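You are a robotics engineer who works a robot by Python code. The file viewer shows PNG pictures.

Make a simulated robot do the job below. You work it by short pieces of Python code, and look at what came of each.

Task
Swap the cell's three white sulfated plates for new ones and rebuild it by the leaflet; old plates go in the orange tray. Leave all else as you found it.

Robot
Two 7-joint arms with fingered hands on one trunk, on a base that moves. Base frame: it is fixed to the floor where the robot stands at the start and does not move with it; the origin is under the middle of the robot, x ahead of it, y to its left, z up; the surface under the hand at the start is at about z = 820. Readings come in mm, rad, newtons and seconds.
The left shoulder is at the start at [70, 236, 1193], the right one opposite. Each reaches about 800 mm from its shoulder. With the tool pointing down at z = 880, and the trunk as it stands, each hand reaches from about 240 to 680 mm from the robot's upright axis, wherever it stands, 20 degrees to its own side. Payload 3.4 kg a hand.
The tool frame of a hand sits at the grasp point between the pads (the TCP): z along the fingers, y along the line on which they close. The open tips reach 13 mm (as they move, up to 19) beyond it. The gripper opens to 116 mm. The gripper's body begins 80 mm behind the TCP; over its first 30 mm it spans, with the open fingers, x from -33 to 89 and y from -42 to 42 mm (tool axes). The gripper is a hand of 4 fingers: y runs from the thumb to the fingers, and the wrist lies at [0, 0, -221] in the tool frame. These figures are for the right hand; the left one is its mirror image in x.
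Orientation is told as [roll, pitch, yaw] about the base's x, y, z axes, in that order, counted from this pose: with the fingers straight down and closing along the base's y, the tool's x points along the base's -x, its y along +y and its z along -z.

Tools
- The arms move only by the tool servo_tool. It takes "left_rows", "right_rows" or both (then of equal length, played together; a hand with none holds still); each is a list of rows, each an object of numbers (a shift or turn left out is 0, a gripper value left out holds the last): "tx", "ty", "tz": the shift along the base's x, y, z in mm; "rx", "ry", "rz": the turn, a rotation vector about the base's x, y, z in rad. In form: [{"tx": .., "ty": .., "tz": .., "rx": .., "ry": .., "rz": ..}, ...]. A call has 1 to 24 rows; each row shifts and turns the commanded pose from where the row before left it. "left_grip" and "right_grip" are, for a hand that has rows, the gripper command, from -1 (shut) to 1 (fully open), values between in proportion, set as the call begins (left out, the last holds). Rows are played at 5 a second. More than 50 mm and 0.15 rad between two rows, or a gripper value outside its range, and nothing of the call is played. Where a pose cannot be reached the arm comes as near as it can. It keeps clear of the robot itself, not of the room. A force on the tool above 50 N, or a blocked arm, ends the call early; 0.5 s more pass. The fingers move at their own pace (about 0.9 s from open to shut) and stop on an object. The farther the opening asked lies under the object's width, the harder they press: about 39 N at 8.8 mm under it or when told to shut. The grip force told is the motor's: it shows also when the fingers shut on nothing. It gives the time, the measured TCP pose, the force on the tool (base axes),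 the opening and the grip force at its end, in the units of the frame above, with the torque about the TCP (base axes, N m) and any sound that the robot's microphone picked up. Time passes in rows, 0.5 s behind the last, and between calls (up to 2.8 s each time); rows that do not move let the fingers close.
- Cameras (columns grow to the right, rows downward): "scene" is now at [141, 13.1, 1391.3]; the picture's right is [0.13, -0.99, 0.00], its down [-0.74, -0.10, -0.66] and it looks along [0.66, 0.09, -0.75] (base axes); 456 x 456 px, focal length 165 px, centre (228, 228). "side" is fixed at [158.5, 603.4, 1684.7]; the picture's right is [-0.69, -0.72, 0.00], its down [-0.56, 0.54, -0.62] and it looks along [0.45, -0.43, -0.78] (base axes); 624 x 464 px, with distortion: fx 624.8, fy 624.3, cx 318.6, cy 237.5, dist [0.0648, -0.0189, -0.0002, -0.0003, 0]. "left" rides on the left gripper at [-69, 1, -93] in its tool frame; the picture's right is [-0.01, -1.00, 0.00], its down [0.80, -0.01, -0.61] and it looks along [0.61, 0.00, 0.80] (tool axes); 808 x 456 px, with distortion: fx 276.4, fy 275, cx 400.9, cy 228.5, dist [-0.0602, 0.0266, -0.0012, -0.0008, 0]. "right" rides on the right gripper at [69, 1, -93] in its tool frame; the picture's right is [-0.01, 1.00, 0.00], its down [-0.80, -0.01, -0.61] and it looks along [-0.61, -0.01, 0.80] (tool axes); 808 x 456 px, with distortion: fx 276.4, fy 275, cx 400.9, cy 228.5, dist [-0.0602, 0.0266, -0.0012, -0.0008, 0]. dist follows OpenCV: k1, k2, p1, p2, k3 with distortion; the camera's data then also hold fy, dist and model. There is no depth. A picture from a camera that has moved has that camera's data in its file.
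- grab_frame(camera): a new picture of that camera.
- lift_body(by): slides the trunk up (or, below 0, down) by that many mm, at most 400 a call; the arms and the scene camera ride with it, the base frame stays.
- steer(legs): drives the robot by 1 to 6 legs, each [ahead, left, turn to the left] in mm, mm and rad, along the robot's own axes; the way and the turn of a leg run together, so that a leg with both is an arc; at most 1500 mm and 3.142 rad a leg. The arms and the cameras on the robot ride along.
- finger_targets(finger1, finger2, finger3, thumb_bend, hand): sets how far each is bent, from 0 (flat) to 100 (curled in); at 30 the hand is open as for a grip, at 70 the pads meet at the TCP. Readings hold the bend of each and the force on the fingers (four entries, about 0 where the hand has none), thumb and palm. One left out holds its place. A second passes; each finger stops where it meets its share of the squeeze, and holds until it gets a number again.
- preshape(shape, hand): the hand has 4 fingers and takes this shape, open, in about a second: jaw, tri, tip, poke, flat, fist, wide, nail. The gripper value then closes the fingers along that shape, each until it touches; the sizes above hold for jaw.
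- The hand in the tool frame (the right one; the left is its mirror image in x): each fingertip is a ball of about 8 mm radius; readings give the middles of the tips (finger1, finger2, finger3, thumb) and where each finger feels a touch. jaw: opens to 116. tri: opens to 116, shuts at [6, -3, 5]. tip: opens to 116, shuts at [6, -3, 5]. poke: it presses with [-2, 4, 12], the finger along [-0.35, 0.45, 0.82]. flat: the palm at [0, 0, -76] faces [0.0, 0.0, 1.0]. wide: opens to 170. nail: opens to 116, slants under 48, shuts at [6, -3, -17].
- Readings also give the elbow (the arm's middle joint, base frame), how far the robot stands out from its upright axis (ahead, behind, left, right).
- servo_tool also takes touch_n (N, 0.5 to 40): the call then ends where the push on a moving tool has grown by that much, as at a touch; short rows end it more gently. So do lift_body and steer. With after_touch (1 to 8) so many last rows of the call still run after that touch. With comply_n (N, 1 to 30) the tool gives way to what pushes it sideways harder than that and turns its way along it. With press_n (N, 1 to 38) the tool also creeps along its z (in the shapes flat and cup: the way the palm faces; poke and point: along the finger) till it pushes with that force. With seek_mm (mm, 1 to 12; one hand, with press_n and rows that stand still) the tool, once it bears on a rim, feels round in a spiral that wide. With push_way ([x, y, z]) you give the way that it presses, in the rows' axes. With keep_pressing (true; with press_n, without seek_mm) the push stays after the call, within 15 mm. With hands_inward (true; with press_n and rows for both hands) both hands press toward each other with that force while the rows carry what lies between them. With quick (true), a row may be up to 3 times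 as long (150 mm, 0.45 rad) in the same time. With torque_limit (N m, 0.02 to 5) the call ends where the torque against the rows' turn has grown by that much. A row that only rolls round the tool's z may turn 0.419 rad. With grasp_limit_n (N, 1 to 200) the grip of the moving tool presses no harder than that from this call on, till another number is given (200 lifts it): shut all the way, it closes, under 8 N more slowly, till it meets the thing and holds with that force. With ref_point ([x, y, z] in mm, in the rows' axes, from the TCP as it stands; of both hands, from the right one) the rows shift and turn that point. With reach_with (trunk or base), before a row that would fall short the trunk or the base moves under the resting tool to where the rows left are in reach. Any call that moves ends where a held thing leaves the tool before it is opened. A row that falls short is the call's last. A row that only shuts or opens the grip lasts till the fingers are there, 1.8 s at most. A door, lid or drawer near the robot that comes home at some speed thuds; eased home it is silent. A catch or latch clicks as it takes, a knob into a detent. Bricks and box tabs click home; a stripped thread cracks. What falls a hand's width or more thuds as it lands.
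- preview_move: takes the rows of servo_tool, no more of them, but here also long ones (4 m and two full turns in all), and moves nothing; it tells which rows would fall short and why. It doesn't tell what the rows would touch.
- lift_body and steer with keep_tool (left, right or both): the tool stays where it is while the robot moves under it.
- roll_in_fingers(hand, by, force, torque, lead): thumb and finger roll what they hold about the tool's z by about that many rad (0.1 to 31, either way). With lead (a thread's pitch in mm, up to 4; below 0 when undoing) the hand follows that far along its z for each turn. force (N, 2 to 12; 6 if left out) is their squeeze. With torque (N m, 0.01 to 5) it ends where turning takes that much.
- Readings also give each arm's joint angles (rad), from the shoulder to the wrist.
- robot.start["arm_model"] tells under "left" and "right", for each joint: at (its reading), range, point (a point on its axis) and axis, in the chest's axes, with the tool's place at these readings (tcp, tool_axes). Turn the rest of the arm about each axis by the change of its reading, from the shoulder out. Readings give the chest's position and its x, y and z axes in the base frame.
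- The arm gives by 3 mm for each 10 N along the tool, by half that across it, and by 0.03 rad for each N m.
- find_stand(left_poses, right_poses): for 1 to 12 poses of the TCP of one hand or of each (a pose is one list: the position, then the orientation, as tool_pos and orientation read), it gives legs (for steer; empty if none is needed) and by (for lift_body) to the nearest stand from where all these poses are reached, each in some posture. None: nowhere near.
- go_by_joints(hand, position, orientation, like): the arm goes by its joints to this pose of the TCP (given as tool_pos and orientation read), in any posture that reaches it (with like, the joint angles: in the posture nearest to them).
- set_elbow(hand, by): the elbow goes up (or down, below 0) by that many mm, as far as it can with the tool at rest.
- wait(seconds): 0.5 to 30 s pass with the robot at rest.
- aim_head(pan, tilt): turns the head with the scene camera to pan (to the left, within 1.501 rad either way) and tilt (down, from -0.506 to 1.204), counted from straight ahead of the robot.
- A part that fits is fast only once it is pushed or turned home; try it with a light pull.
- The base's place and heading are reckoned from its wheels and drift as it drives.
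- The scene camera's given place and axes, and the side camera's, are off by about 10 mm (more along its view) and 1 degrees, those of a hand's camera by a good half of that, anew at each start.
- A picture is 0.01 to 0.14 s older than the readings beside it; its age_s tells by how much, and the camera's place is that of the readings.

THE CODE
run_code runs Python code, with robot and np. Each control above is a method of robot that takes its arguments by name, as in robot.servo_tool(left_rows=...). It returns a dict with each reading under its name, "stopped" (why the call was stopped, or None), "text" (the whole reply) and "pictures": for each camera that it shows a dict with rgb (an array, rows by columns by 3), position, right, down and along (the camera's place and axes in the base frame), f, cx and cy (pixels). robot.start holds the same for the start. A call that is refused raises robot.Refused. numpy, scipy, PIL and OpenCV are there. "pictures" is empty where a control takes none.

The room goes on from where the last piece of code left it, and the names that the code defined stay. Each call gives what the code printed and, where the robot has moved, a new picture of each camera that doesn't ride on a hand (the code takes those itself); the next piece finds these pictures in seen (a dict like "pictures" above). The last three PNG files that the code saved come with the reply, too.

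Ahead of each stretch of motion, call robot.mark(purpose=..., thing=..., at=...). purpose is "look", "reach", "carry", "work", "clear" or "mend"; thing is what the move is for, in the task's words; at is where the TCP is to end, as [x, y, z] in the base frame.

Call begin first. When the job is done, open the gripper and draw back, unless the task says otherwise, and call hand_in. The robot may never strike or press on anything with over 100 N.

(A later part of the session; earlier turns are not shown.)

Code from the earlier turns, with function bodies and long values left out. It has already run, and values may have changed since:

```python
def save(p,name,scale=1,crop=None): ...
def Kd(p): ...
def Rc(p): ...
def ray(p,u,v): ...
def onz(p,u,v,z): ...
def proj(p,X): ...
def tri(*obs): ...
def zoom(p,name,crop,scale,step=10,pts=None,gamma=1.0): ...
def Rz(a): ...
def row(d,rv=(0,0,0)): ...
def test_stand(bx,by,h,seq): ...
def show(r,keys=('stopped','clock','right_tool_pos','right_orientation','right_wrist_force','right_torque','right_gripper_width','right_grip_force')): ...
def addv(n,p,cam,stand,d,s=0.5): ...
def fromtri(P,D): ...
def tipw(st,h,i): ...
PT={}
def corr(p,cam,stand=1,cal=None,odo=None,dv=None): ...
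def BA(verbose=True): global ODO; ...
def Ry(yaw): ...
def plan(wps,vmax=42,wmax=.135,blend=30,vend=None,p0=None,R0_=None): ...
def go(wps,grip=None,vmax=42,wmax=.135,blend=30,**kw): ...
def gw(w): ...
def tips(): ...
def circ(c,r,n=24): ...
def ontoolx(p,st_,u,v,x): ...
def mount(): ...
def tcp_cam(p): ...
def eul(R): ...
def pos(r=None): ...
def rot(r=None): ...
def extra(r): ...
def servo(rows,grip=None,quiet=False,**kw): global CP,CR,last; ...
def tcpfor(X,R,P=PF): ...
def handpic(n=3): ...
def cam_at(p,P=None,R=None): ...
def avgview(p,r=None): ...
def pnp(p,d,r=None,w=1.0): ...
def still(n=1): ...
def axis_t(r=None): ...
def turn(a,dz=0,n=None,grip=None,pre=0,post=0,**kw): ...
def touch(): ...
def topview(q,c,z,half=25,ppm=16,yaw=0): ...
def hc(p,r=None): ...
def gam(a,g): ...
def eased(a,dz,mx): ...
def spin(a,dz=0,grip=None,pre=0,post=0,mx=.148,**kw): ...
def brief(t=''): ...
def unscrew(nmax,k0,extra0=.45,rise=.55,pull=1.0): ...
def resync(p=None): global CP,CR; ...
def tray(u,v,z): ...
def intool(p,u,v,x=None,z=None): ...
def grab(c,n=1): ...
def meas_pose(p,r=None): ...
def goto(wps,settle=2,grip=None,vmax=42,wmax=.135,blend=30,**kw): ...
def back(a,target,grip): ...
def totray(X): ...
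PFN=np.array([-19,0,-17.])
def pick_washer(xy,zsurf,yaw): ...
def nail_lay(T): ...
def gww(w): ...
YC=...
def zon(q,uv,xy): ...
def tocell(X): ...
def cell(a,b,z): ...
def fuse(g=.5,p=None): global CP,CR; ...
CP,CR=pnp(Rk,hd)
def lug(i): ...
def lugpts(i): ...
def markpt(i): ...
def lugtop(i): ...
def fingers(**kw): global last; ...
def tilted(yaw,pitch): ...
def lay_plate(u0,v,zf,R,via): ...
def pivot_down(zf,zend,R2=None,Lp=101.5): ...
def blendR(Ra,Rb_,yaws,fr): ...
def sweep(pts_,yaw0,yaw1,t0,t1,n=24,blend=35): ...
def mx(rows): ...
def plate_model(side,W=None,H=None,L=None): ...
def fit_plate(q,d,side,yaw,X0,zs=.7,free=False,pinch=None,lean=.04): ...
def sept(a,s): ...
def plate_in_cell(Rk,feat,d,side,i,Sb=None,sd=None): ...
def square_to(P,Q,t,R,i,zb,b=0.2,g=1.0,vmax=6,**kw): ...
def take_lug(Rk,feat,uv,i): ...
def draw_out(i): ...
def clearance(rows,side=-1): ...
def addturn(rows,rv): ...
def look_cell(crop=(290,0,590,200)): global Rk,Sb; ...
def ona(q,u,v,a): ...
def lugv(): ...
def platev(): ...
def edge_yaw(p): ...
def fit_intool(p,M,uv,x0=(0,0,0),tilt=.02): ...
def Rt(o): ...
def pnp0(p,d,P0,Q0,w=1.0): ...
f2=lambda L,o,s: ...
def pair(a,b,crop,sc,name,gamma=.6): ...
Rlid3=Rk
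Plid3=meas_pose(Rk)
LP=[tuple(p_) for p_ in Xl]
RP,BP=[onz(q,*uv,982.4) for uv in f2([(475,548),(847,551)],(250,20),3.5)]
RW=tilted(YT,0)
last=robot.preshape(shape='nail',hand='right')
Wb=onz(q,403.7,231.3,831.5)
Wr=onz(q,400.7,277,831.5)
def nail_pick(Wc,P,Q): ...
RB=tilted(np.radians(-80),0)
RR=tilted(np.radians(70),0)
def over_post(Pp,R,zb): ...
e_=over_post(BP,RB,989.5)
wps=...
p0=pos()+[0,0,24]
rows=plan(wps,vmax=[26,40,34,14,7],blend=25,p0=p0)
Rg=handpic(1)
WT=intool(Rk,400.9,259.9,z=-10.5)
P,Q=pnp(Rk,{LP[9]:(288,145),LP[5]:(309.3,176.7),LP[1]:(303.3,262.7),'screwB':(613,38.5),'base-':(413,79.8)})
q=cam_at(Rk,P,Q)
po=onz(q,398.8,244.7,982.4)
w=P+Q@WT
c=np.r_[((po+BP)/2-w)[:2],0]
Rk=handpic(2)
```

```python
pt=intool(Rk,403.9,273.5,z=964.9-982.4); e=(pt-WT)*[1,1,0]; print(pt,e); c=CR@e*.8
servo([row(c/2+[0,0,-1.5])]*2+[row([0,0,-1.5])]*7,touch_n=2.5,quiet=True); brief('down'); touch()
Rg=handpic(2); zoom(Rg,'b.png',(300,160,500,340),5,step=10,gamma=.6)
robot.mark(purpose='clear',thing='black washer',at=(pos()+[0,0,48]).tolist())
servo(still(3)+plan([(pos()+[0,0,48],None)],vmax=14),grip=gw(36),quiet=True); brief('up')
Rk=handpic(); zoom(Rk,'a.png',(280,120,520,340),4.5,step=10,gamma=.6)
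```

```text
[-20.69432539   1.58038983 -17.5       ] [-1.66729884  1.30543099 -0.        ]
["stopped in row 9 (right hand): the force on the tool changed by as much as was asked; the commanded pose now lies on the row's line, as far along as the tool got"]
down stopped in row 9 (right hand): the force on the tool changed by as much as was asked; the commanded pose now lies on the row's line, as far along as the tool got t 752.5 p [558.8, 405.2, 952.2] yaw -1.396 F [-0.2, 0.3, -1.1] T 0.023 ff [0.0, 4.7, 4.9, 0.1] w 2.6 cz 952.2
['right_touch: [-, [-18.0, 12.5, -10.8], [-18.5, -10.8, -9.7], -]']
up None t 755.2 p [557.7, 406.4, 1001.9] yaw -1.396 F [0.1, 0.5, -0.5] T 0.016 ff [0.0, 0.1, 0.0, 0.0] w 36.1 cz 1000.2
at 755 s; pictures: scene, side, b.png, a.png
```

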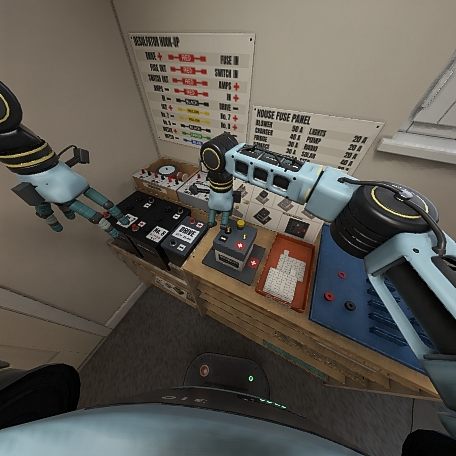

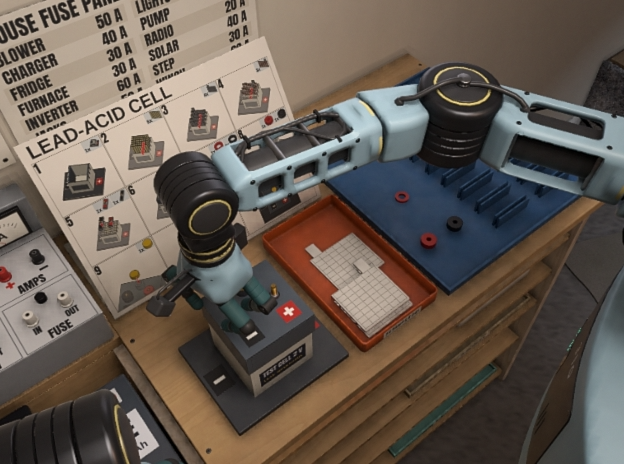

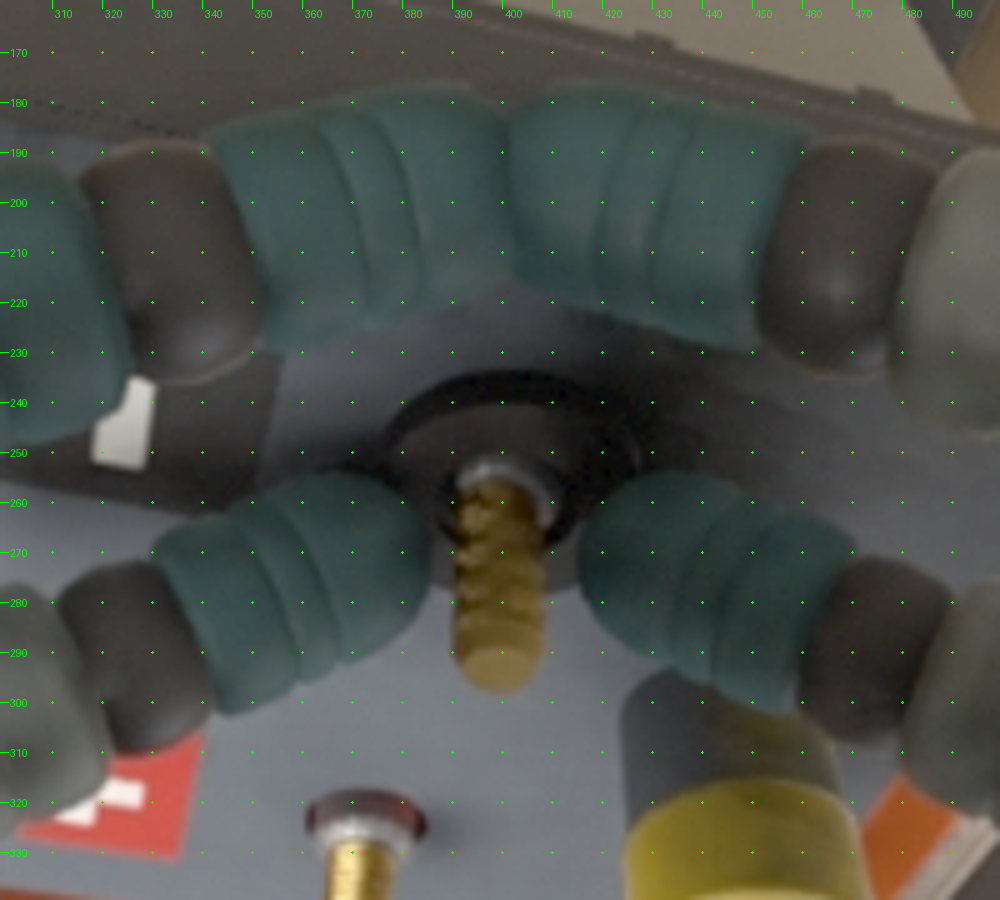

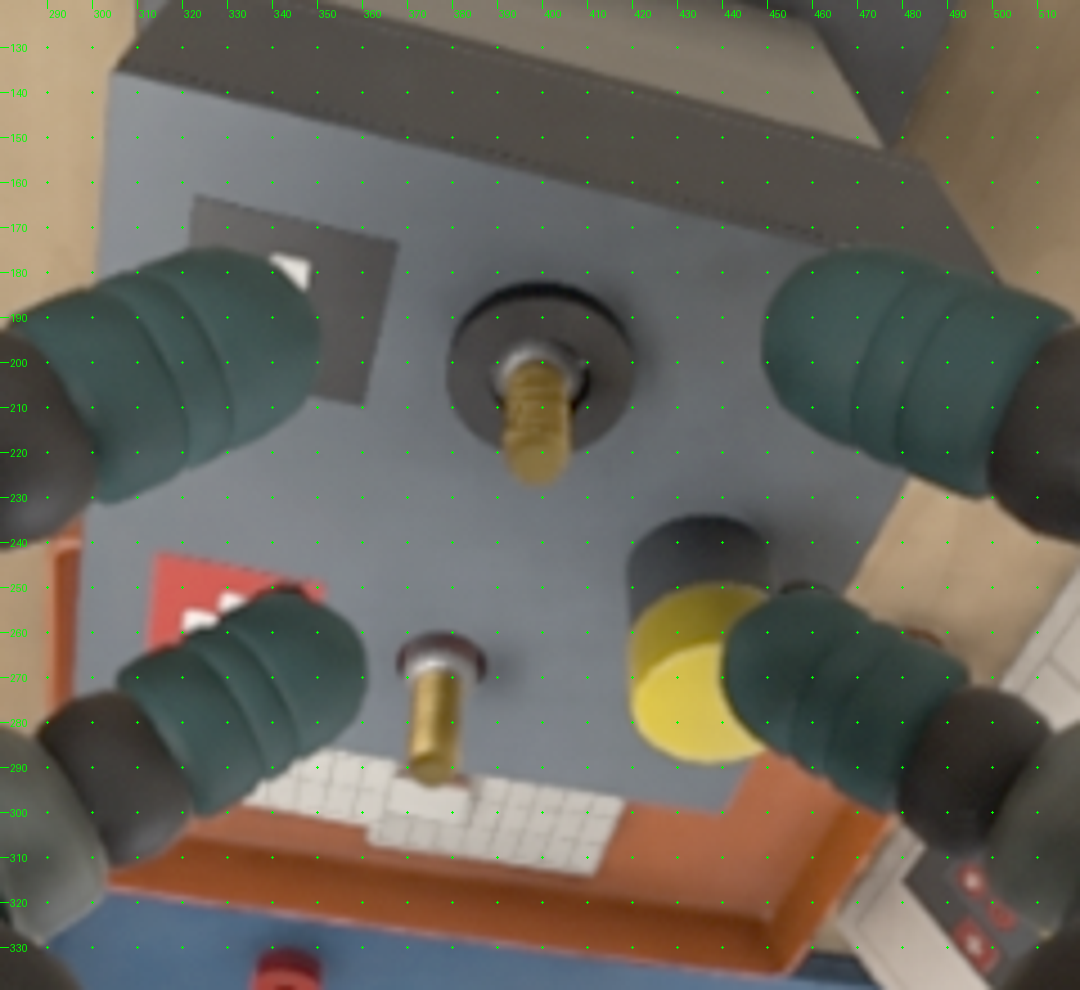

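```python
fuse(.5,Rk)
W=np.array([628.3,-32.7,827.5])
robot.mark(purpose='reach',thing='red washer',at=tcpfor(W+[0,0,8],RW,PFN).tolist())
goto([(np.array([570,210,1005.]),tilted(-.8,0)),(tcpfor(W+[0,0,100],RW,PFN),RW),(tcpfor(W+[0,0,34],RW,PFN),RW)],vmax=[40,40,16],blend=30,settle=1,quiet=True); brief('over')
Rk=handpic(); P,Q=meas_pose(Rk); q=cam_at(Rk,P,Q); print(P,CP)
def red_center(p,box):
    a=p['rgb'].astype(float); m=(a[...,0]>a[...,1]*1.35)&(a[...,0]>a[...,2]*1.3)
    sub=np.zeros_like(m); sub[box[1]:box[3],box[0]:box[2]]=True; m&=sub
    r=a[...,0]; top=m&(r>.8*np.percentile(r[m],75))
    import cv2
    cs,_=cv2.findContours(top.astype(np.uint8),cv2.RETR_EXTERNAL,cv2.CHAIN_APPROX_NONE); c=max(cs,key=cv2.contourArea); return cv2.fitEllipse(c)
el=red_center(Rk,(360,190,440,275)); print(el); Wr=onz(q,el[0][0],el[0][1]+.9,831.5); print(Wr)
zoom(Rk,'a.png',(300,160,500,330),5,step=10,gamma=.6,pts=proj(q,circ(Wr,12.5,12)))
```

```text
over None t 759.6 p [609.8, -31.6, 845.5] yaw -0.085 F [-0.6, -0.1, 0.4] T -0.007 ff [0.0, 0.0, 0.0, 0.0] w 36.1 cz 844.5
[610.46604331 -32.34395094 845.22520588] [609.36540794 -31.12481004 844.5       ]
((402.5759582519531, 225.32516479492188), (32.40585708618164, 42.75347900390625), 87.24407196044922)
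[628.0715585  -32.66250038 831.5       ]
at 760 s; pictures: scene, side, a.png
```

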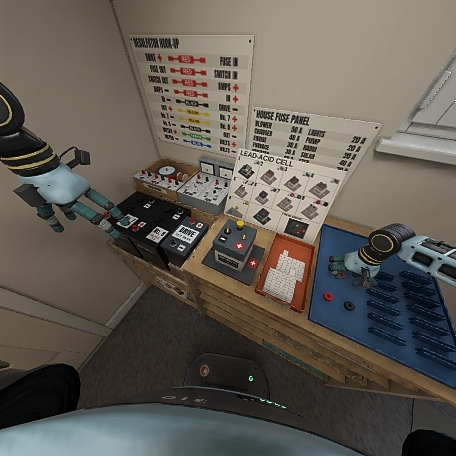

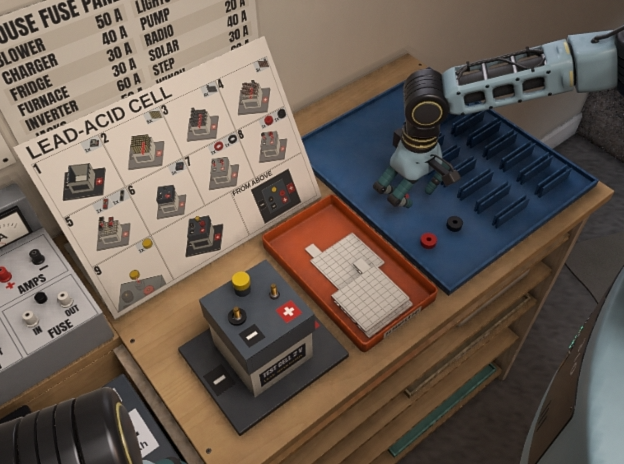

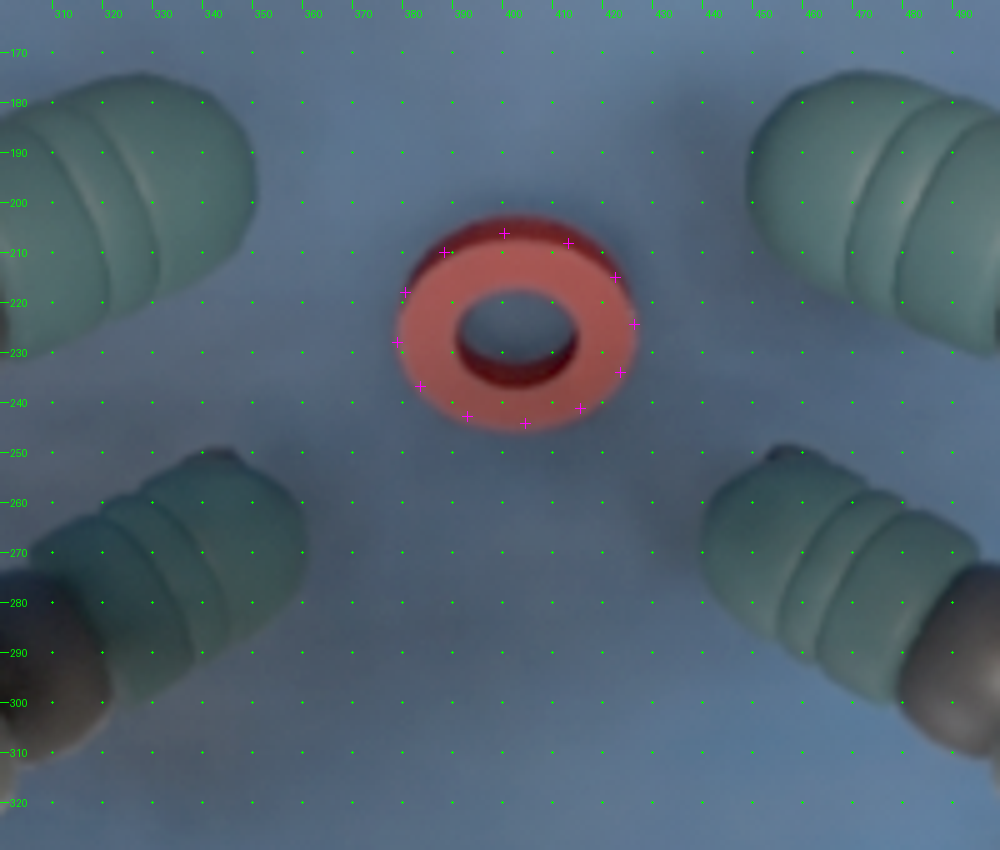

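```python
Wr=onz(q,402.9,227.1,831.5); print(Wr)
nail_pick(Wr,P,Q)
WT=np.array([-19,.2,-10.5]); e_=over_post(RP,RR,990)
wps=[(np.array([603,-15,930.]),RW),(np.array([565,180,1006.]),tilted(.6,0)),(e_+[0,-10,26],RR),(e_+[0,0,15],RR),(e_,RR)]
robot.mark(purpose='carry',thing='red washer',at=over_post(RP,RR,961).tolist())
servo(still(2)+[row([0,0,3]),row([0,0,5])]+[row([0,0,8])]*2,quiet=True); brief('lift'); touch()
Rg=handpic(1); zoom(Rg,'b.png',(300,200,500,340),5,step=10,gamma=.6)
rows=plan(wps,vmax=[26,40,34,14,7],blend=25); pv=robot.preview_move(right_rows=rows[:24])['text']; print(len(rows),pv)
if min(last['right_finger forces'][1:3])>1.5 and 'every row is in reach' in pv:
    servo(rows,quiet=True); brief('over'); touch()
    Rk=handpic(2); P,Q=meas_pose(Rk); q=cam_at(Rk,P,Q)
    zoom(Rk,'a.png',(300,160,500,340),5,step=10,gamma=.6,pts=proj(q,np.array([RP,np.r_[RP[:2],961],BP]))); zoom(Rk,'c.png',(100,0,700,456),2,step=20,gamma=.6,pts=proj(q,np.array(LP)))
```

```text
[628.6611972 -32.5427907 831.5      ]
[ -0.8   1.4 -24.1]
down None t 761.2 p [609.3, -30.1, 824.1] yaw -0.083 F [0.3, 1.1, -0.1] T -0.011 ff [0.1, 0.1, 0.1, 0.0] w 36.1 cz 820.4
press None t 762.6 p [607.6, -30.3, 818.6] yaw -0.086 F [-0.3, -0.1, 7.0] T -0.028 ff [0.9, 1.6, 1.4, 0.1] w 34.9 cz 818.6
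shut None t 764.2 p [608.8, -29.8, 816.5] yaw -0.086 F [-0.3, 0.5, 5.3] T -0.019 ff [0.0, 1.0, 1.5, 0.0] w 3.9 cz 816.5
['right_touch: [-, [-19.0, 12.2, -11.7], [-19.5, -12.8, -12.1], -]']
tips [[18.6, 6.9, -16.6], [-19.1, 16.3, -18.2], [-19.3, -19.0, -18.1], [18.6, -5.5, -17.2]] bend [76.0, 69.0, 69.0, 55.0] ff [0.0, 1.0, 1.5, 0.0, 0.0, 0.0]
['stopped in row 2 (right hand): the held thing left the tool; the commanded pose is now the measured one']
lift stopped in row 2 (right hand): the held thing left the tool; the commanded pose is now the measured one t 765.1 p [609.1, -29.7, 816.6] yaw -0.084 F [-1.0, -0.3, 3.9] T -0.013 ff [0.0, 3.9, 4.1, 0.0] w 4.3 cz 816.6
['right_touch: [-, [-18.5, 11.6, -13.7], [-19.2, -12.4, -14.1], -]']
19 every row is in reach
right fingertips at the last pose, as now bent (base frame): [[538.0, 292.0, 1001.0], [542.0, 331.0, 1002.0], [571.0, 320.0, 1001.0], [549.0, 288.0, 1001.0]]
['heard: thud']
over None t 770.2 p [549.5, 307.8, 983.0] yaw 1.217 F [0.5, 0.2, 0.4] T 0.018 ff [0.0, 0.0, 0.0, 0.1] w 0.0 cz 983.5
[]
at 770 s; pictures: scene, side, b.png, a.png, c.png
```

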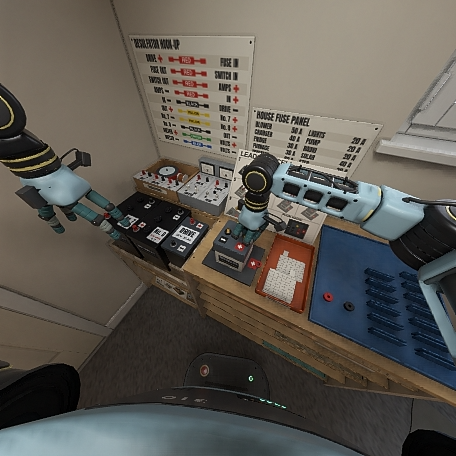

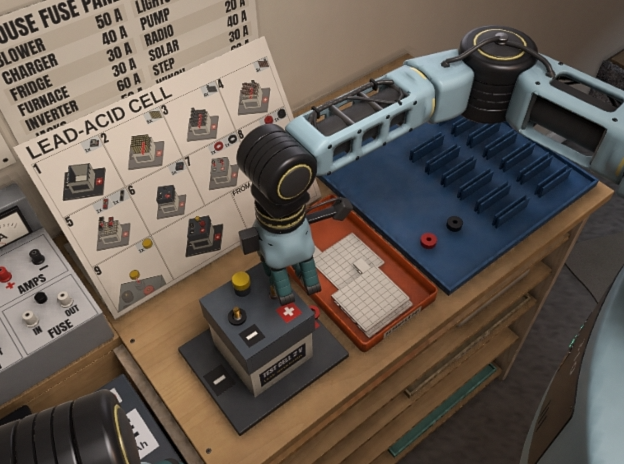

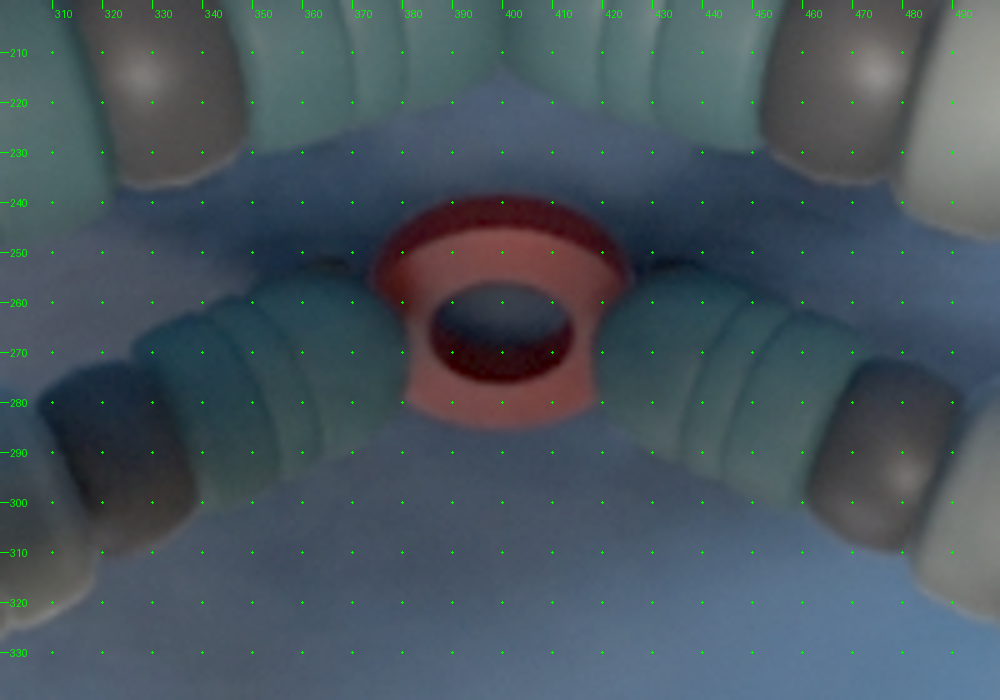

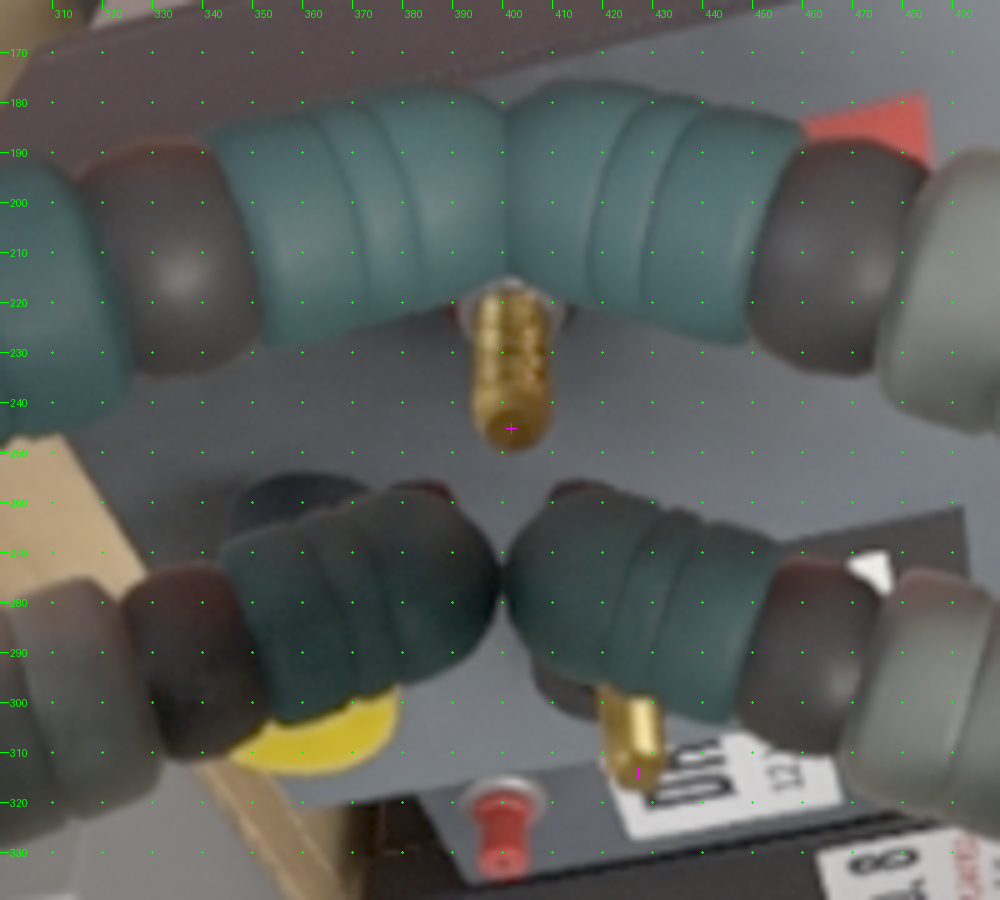

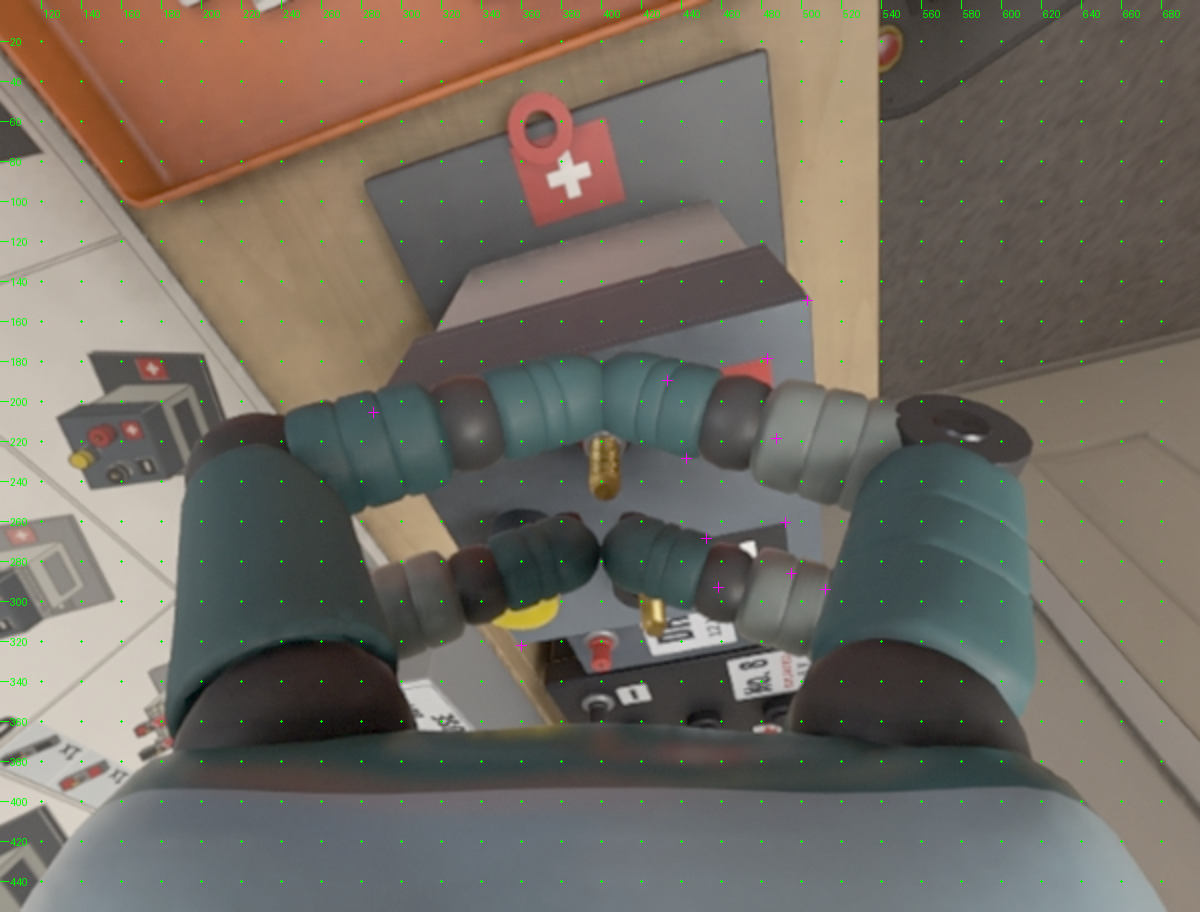

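```python
Rk=handpic(4); Sb=grab('side',4); qs=corr(Sb,'side',None)
P,Q=pnp(Rk,{LP[8]:(503,148.3),LP[0]:(484.7,177.5),LP[4]:(492.3,260.5),'base+':(384,86),tuple(RP):(401.8,245.5),tuple(BP):(426.8,314)}); q=cam_at(Rk,P,Q); qW=q
print('base corners',[tocell(onz(q,*uv,829)).round(1) for uv in [(282.3,89.8),(482,24.3)]],[ (k,tocell(PT[k]).round(1)) for k in ('baseBR','baseFR','baseFL','baseBL','base+')])
print('rim',[tocell(onz(q,*uv,846)).round(1) for uv in [(169,102),(250,74),(330,43),(400,16)]],[(k,tocell(PT[k]).round(1)) for k in PT if k.startswith('tray')])
print('washer',tocell(onz(q,369.3,63.5,833)).round(1),tocell(onz(qs,315.5,311,833)).round(1))
zoom(Rk,'a.png',(335,20,415,110),11,step=10,gamma=.8); zoom(Sb,'b.png',(295,290,345,340),18,step=10,gamma=.7)
sc=grab('scene',4); zoom(sc,'c.png',(235,235,295,295),15,step=10,gamma=.7)
```

```text
pnp shift [ 0.1868  0.6042 -0.37   -0.0001 -0.0009  0.0004] res 0.9
base corners [array([ 85.6, -98.7, 829. ]), array([-83.6, -98.3, 829. ])] [('baseBR', array([ 84.6, -99.3, 833.8])), ('baseFR', array([-83. , -98.7, 833.4])), ('baseFL', array([-82.9,  98.6, 833.6])), ('baseBL', array([ 84.7,  98. , 834. ])), ('base+', array([  1.5, -77.9, 834. ]))]
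rim [array([ 172.9, -118.3,  846. ]), array([  96.8, -117.1,  846. ]), array([  28.8, -118.2,  846. ]), array([ -24.7, -119.5,  846. ])] [('trayBL', array([ 337.8, -295.2,  835.4])), ('trayBR', array([ 344.6, -685.7,  835.4])), ('trayFL', array([ -98.6, -298.6,  835.4])), ('trayFR', array([ -94.2, -686.8,  835.5]))]
washer [  7.2 -96.8 833. ] [   6.2 -105.9  833. ]
at 770 s; pictures: a.png, b.png, c.png
```

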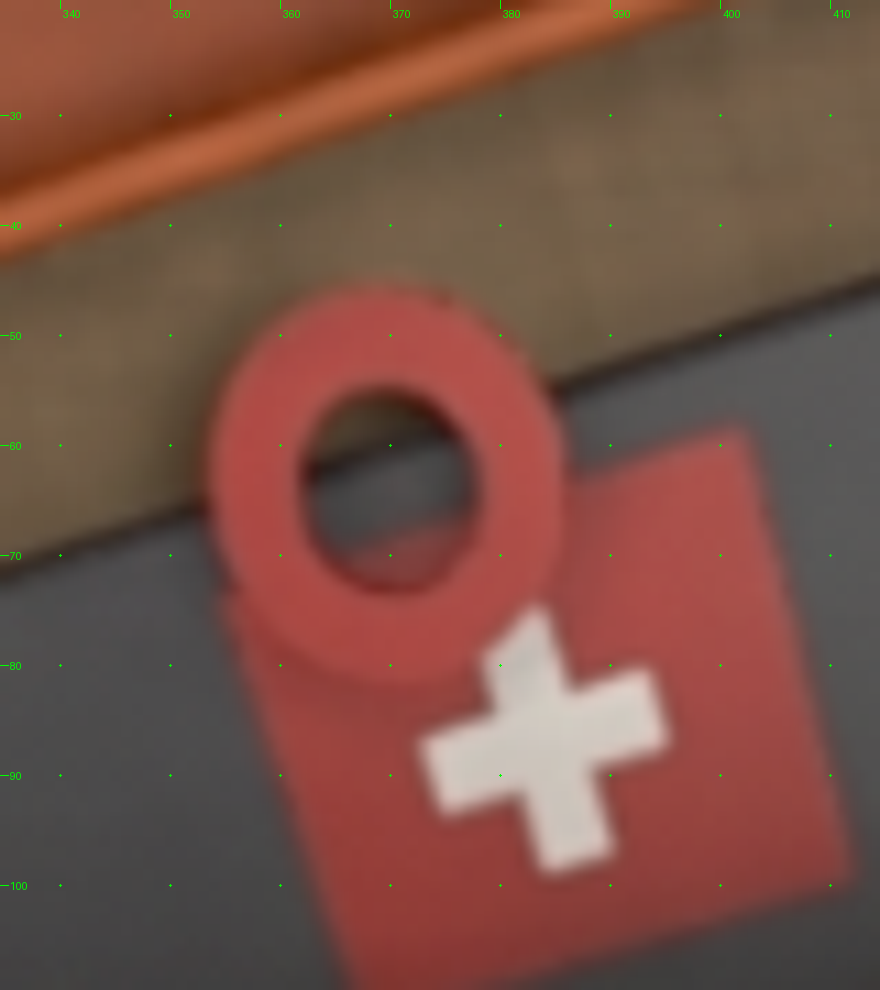

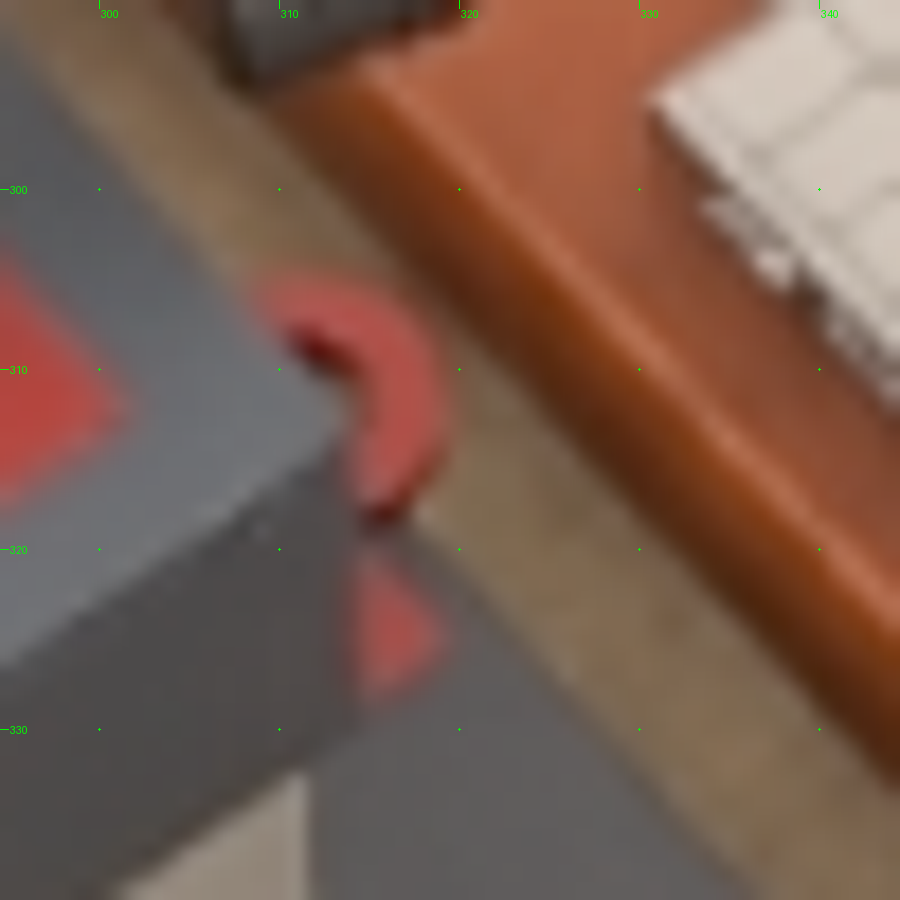

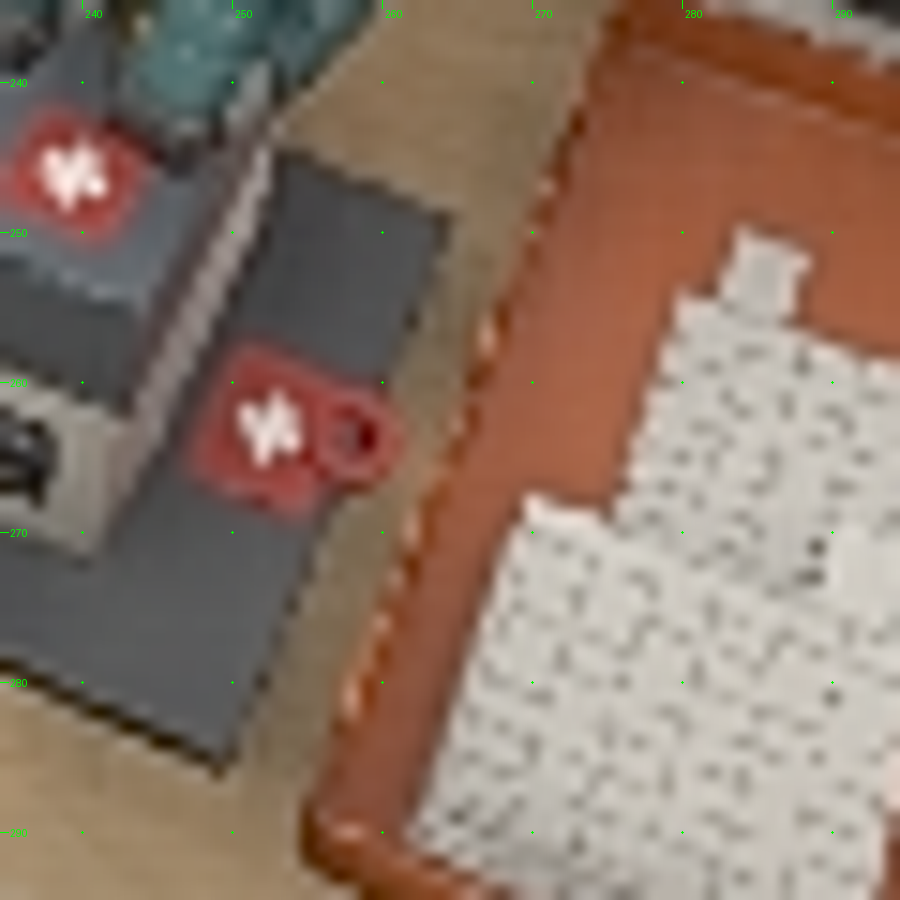

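```python
Ww=onz(qW,369.7,64,838); print('washer',tocell(Ww).round(1),[tocell(onz(qW,*uv,838)).round(1) for uv in [(353.5,63),(386,64),(368.5,45),(370.5,81.7)]])
print('base edge',[tocell(onz(qW,*uv,834)).round(1) for uv in [(336,72),(352,67),(390,55),(414,46.5)]])
print('rim inner/outer',[tocell(onz(qW,*uv,846)).round(1) for uv in [(360,29.5),(360,34.3)]])
for z in (838,841,844): print(z,'top plate corners',tocell(onz(qs,330.5,295,z)).round(1),tocell(onz(qs,366,332,z-4)).round(1))
for pic,P_,Q_,uv in [(Rlid3,*Plid3,(282.3,123))]:
    q_=cam_at(pic,P_,Q_); print(tri((q_,*uv),(qs,330.5,295)),tocell(tri((q_,*uv),(qs,330.5,295))[0]).round(1))
    print('rim',tri((q_,326.5,249.5),(qs,263,236))[0].round(1))
zoom(Sb,'b.png',(300,220,440,360),7,step=10,gamma=.8)
```

```text
washer [  6.4 -96.7 838. ] [array([  18.3, -100.9,  838. ]), array([ -5.8, -93.2, 838. ]), array([   3., -109.,  838.]), array([ 10. , -84.5, 838. ])]
base edge [array([ 34.9, -98.6, 834. ]), array([ 21.2, -98.3, 834. ]), array([-10.5, -97.9, 834. ]), array([-30. , -98.4, 834. ])]
rim inner/outer [array([   4.8, -119.8,  846. ]), array([   5.9, -117.1,  846. ])]
838 top plate corners [  12.4 -141.5  838. ] [ -72.6 -143.5  834. ]
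841 top plate corners [  10.9 -140.2  841. ] [ -73.8 -142.3  837. ]
844 top plate corners [   9.4 -139.   844. ] [ -75. -141.  840.]
(array([560.26638783, 211.68252331, 833.73866814]), [0.1, 0.1]) [  14.6 -143.4  833.7]
rim [705.6 229.5 868.9]
at 770 s; pictures: b.png
```

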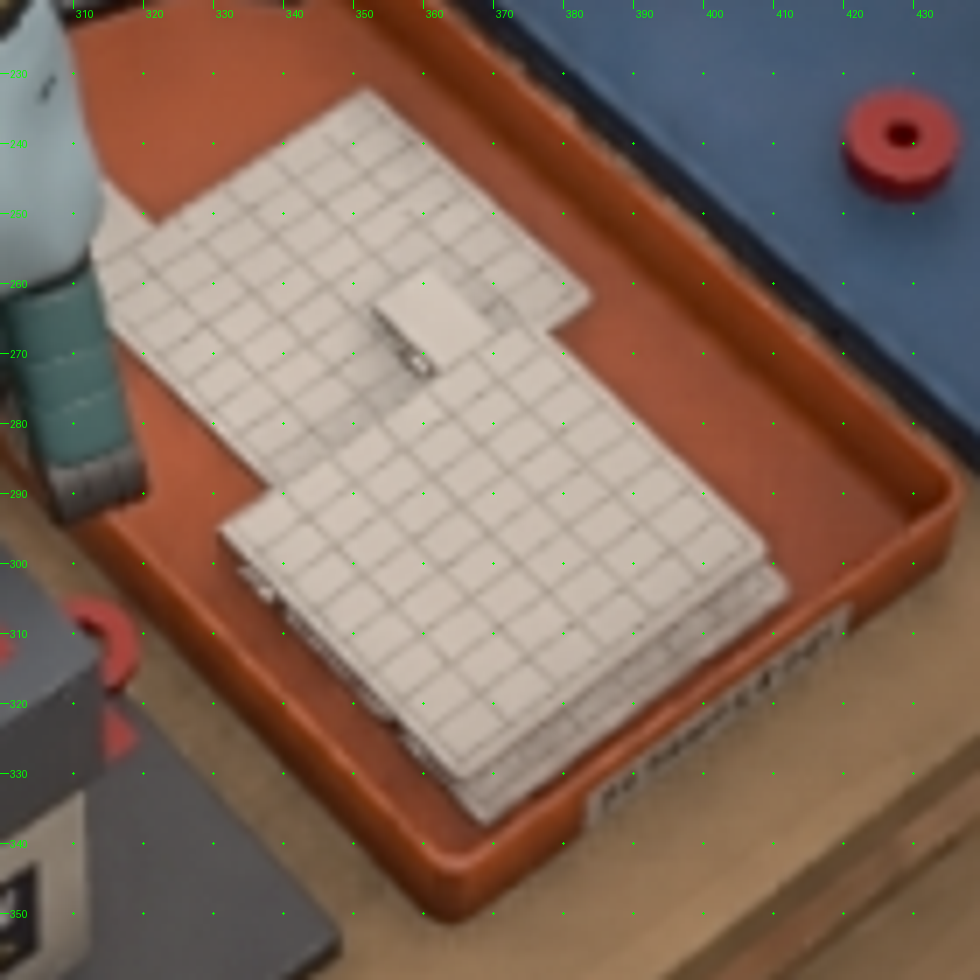

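```python
fuse(.6,Rk)
RM=tilted(YC+np.pi/2,-.06); Wf=np.r_[Ww[:2],834]
robot.mark(purpose='mend',thing='red washer',at=tcpfor(Wf+[0,0,8],RM,PFN).tolist())
wps=[(tcpfor(Wf+[0,0,165],RM,PFN),RM),(tcpfor(Wf+[0,0,80],RM,PFN),RM),(tcpfor(Wf+[0,0,34],RM,PFN),RM)]
rows=plan(wps,vmax=[20,26,12],blend=20); pv=robot.preview_move(right_rows=rows+[row([0,0,-27])])['text']; print(pv)
if 'every row is in reach' in pv:
    servo(rows+still(1),grip=gw(36),quiet=True); brief('over')
    Rk=handpic(); P,Q=meas_pose(Rk); q=cam_at(Rk,P,Q); print(P,CP,tocell(P+Q@PFN))
    zoom(Rk,'a.png',(280,120,520,330),5,step=10,gamma=.6,pts=proj(q,circ(Ww,12.5,12)))
```

```text
every row is in reach
right fingertips at the last pose, as now bent (base frame): [[547.0, 222.0, 844.0], [548.0, 260.0, 845.0], [564.0, 258.0, 845.0], [558.0, 221.0, 844.0]]
over None t 772.9 p [554.5, 238.8, 854.0] yaw 1.493 F [0.2, 0.4, 0.0] T 0.013 ff [0.0, 0.0, 0.0, 0.1] w 35.4 cz 852.2
[554.67810673 239.0813845  853.8185008 ] [554.37514594 238.93125597 852.16990694] [  6.64086286 -96.49279816 869.59489152]
at 773 s; pictures: scene, side, a.png
```

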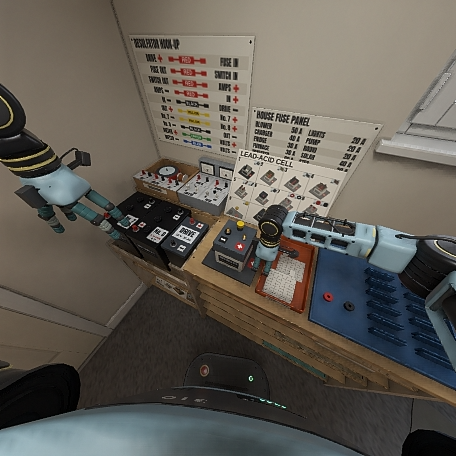

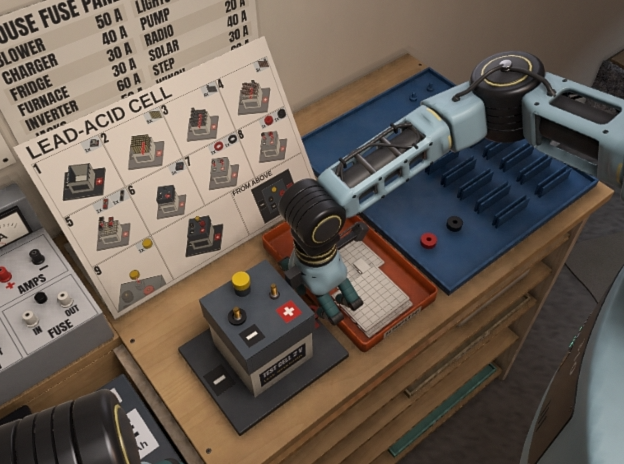

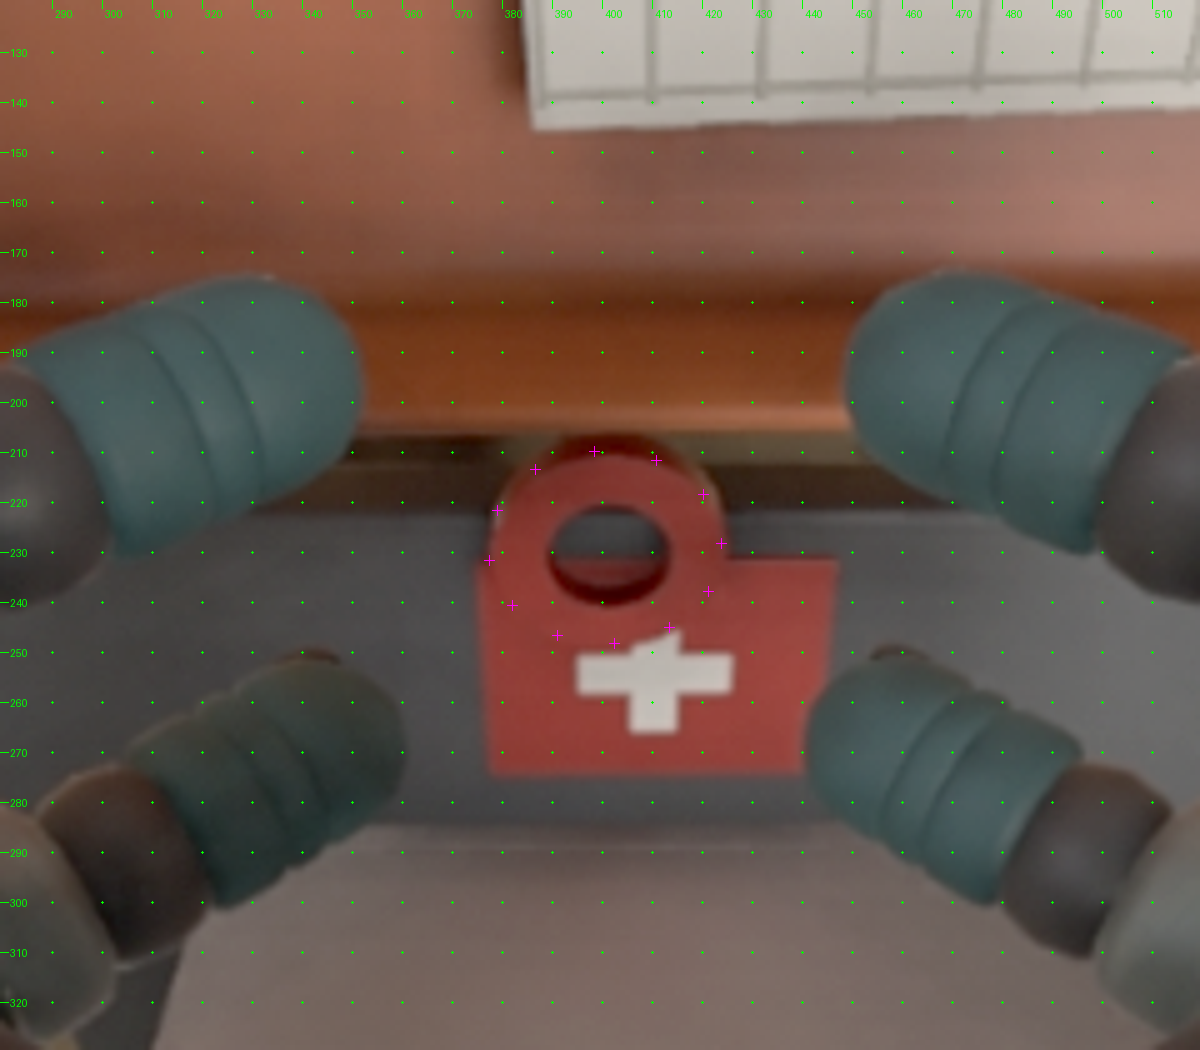

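```python
Ww=onz(q,401.3,230.5,838); print(tocell(Ww).round(1),'rim',tocell(onz(q,400,204,846)).round(1),'edge',tocell(onz(q,440,221.5,834)).round(1))
PNL=np.array([-18.5,0,-11.])
dd=np.r_[Ww[:2],838.5+1.5]-(P+Q@PNL); print(dd.round(1))
go([(pos()+dd,None)],vmax=6,touch_n=3,quiet=True); brief('down'); touch()
Rk=handpic(); P,Q=meas_pose(Rk); print(tocell(P+Q@PFN).round(1))
zoom(Rk,'a.png',(320,200,480,320),6,step=10,gamma=.6,pts=proj(cam_at(Rk,P,Q),circ(Ww,12.5,12)))
```

```text
[  6.  -96.3 838. ] rim [   6.7 -116.9  846. ] edge [-15.  -99.4 834. ]
[ -0.5   1.1 -23.6]
down None t 774.5 p [554.2, 238.8, 828.3] yaw 1.49 F [-0.8, 0.5, 0.3] T -0.026 ff [0.0, 0.1, 0.1, 0.0] w 35.4 cz 828.5
[]
[  6.4 -97.1 844.1]
at 774 s; pictures: scene, side, a.png
```

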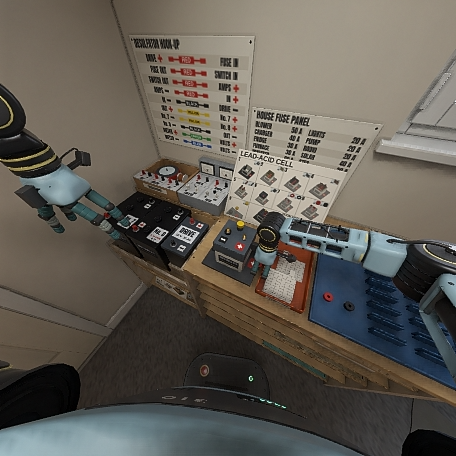

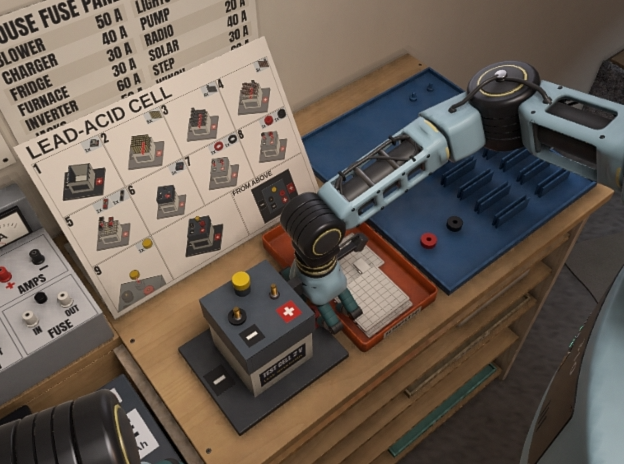

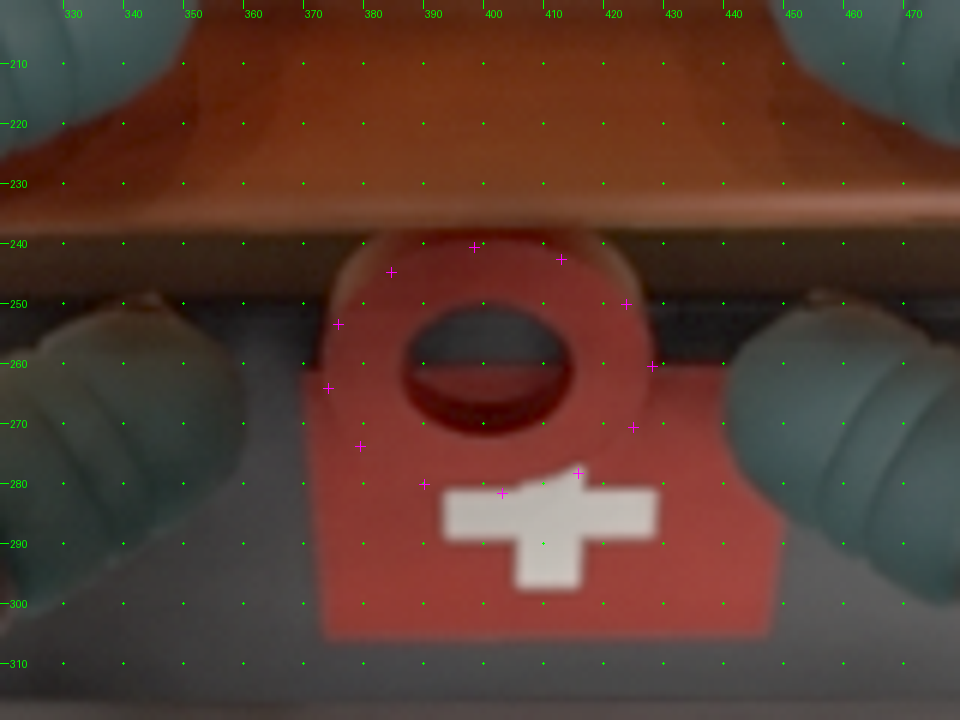

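```python
c=Rz(YC)@np.array([0,1.0,0])
servo([row(c+[0,0,-.8])]+still(1),quiet=True)
servo(still(5),press_n=5,quiet=True); brief('press'); touch()
Rk=handpic(); P,Q=meas_pose(Rk); print(tocell(P+Q@PFN).round(1),last['right_torque'])
zoom(Rk,'a.png',(320,200,480,320),6,step=10,gamma=.6)
print([intool(Rk,401,v,z=-13.2).round(1) for v in (262,264,266)])
```

```text
press None t 776.3 p [553.8, 240.0, 827.9] yaw 1.489 F [0.2, -0.6, 3.2] T 0.015 ff [0.0, 2.1, 2.2, 0.1] w 35.2 cz 827.9
['right_touch: [-, [-22.8, 23.7, -7.7], [-23.1, -24.6, -8.4], -]']
[  6.3 -96.3 842.9] [0.11, -0.01, 0.01]
[array([-17.7,   0.3, -13.2]), array([-19. ,   0.3, -13.2]), array([-20.3,   0.3, -13.2])]
at 776 s; pictures: scene, side, a.png
```

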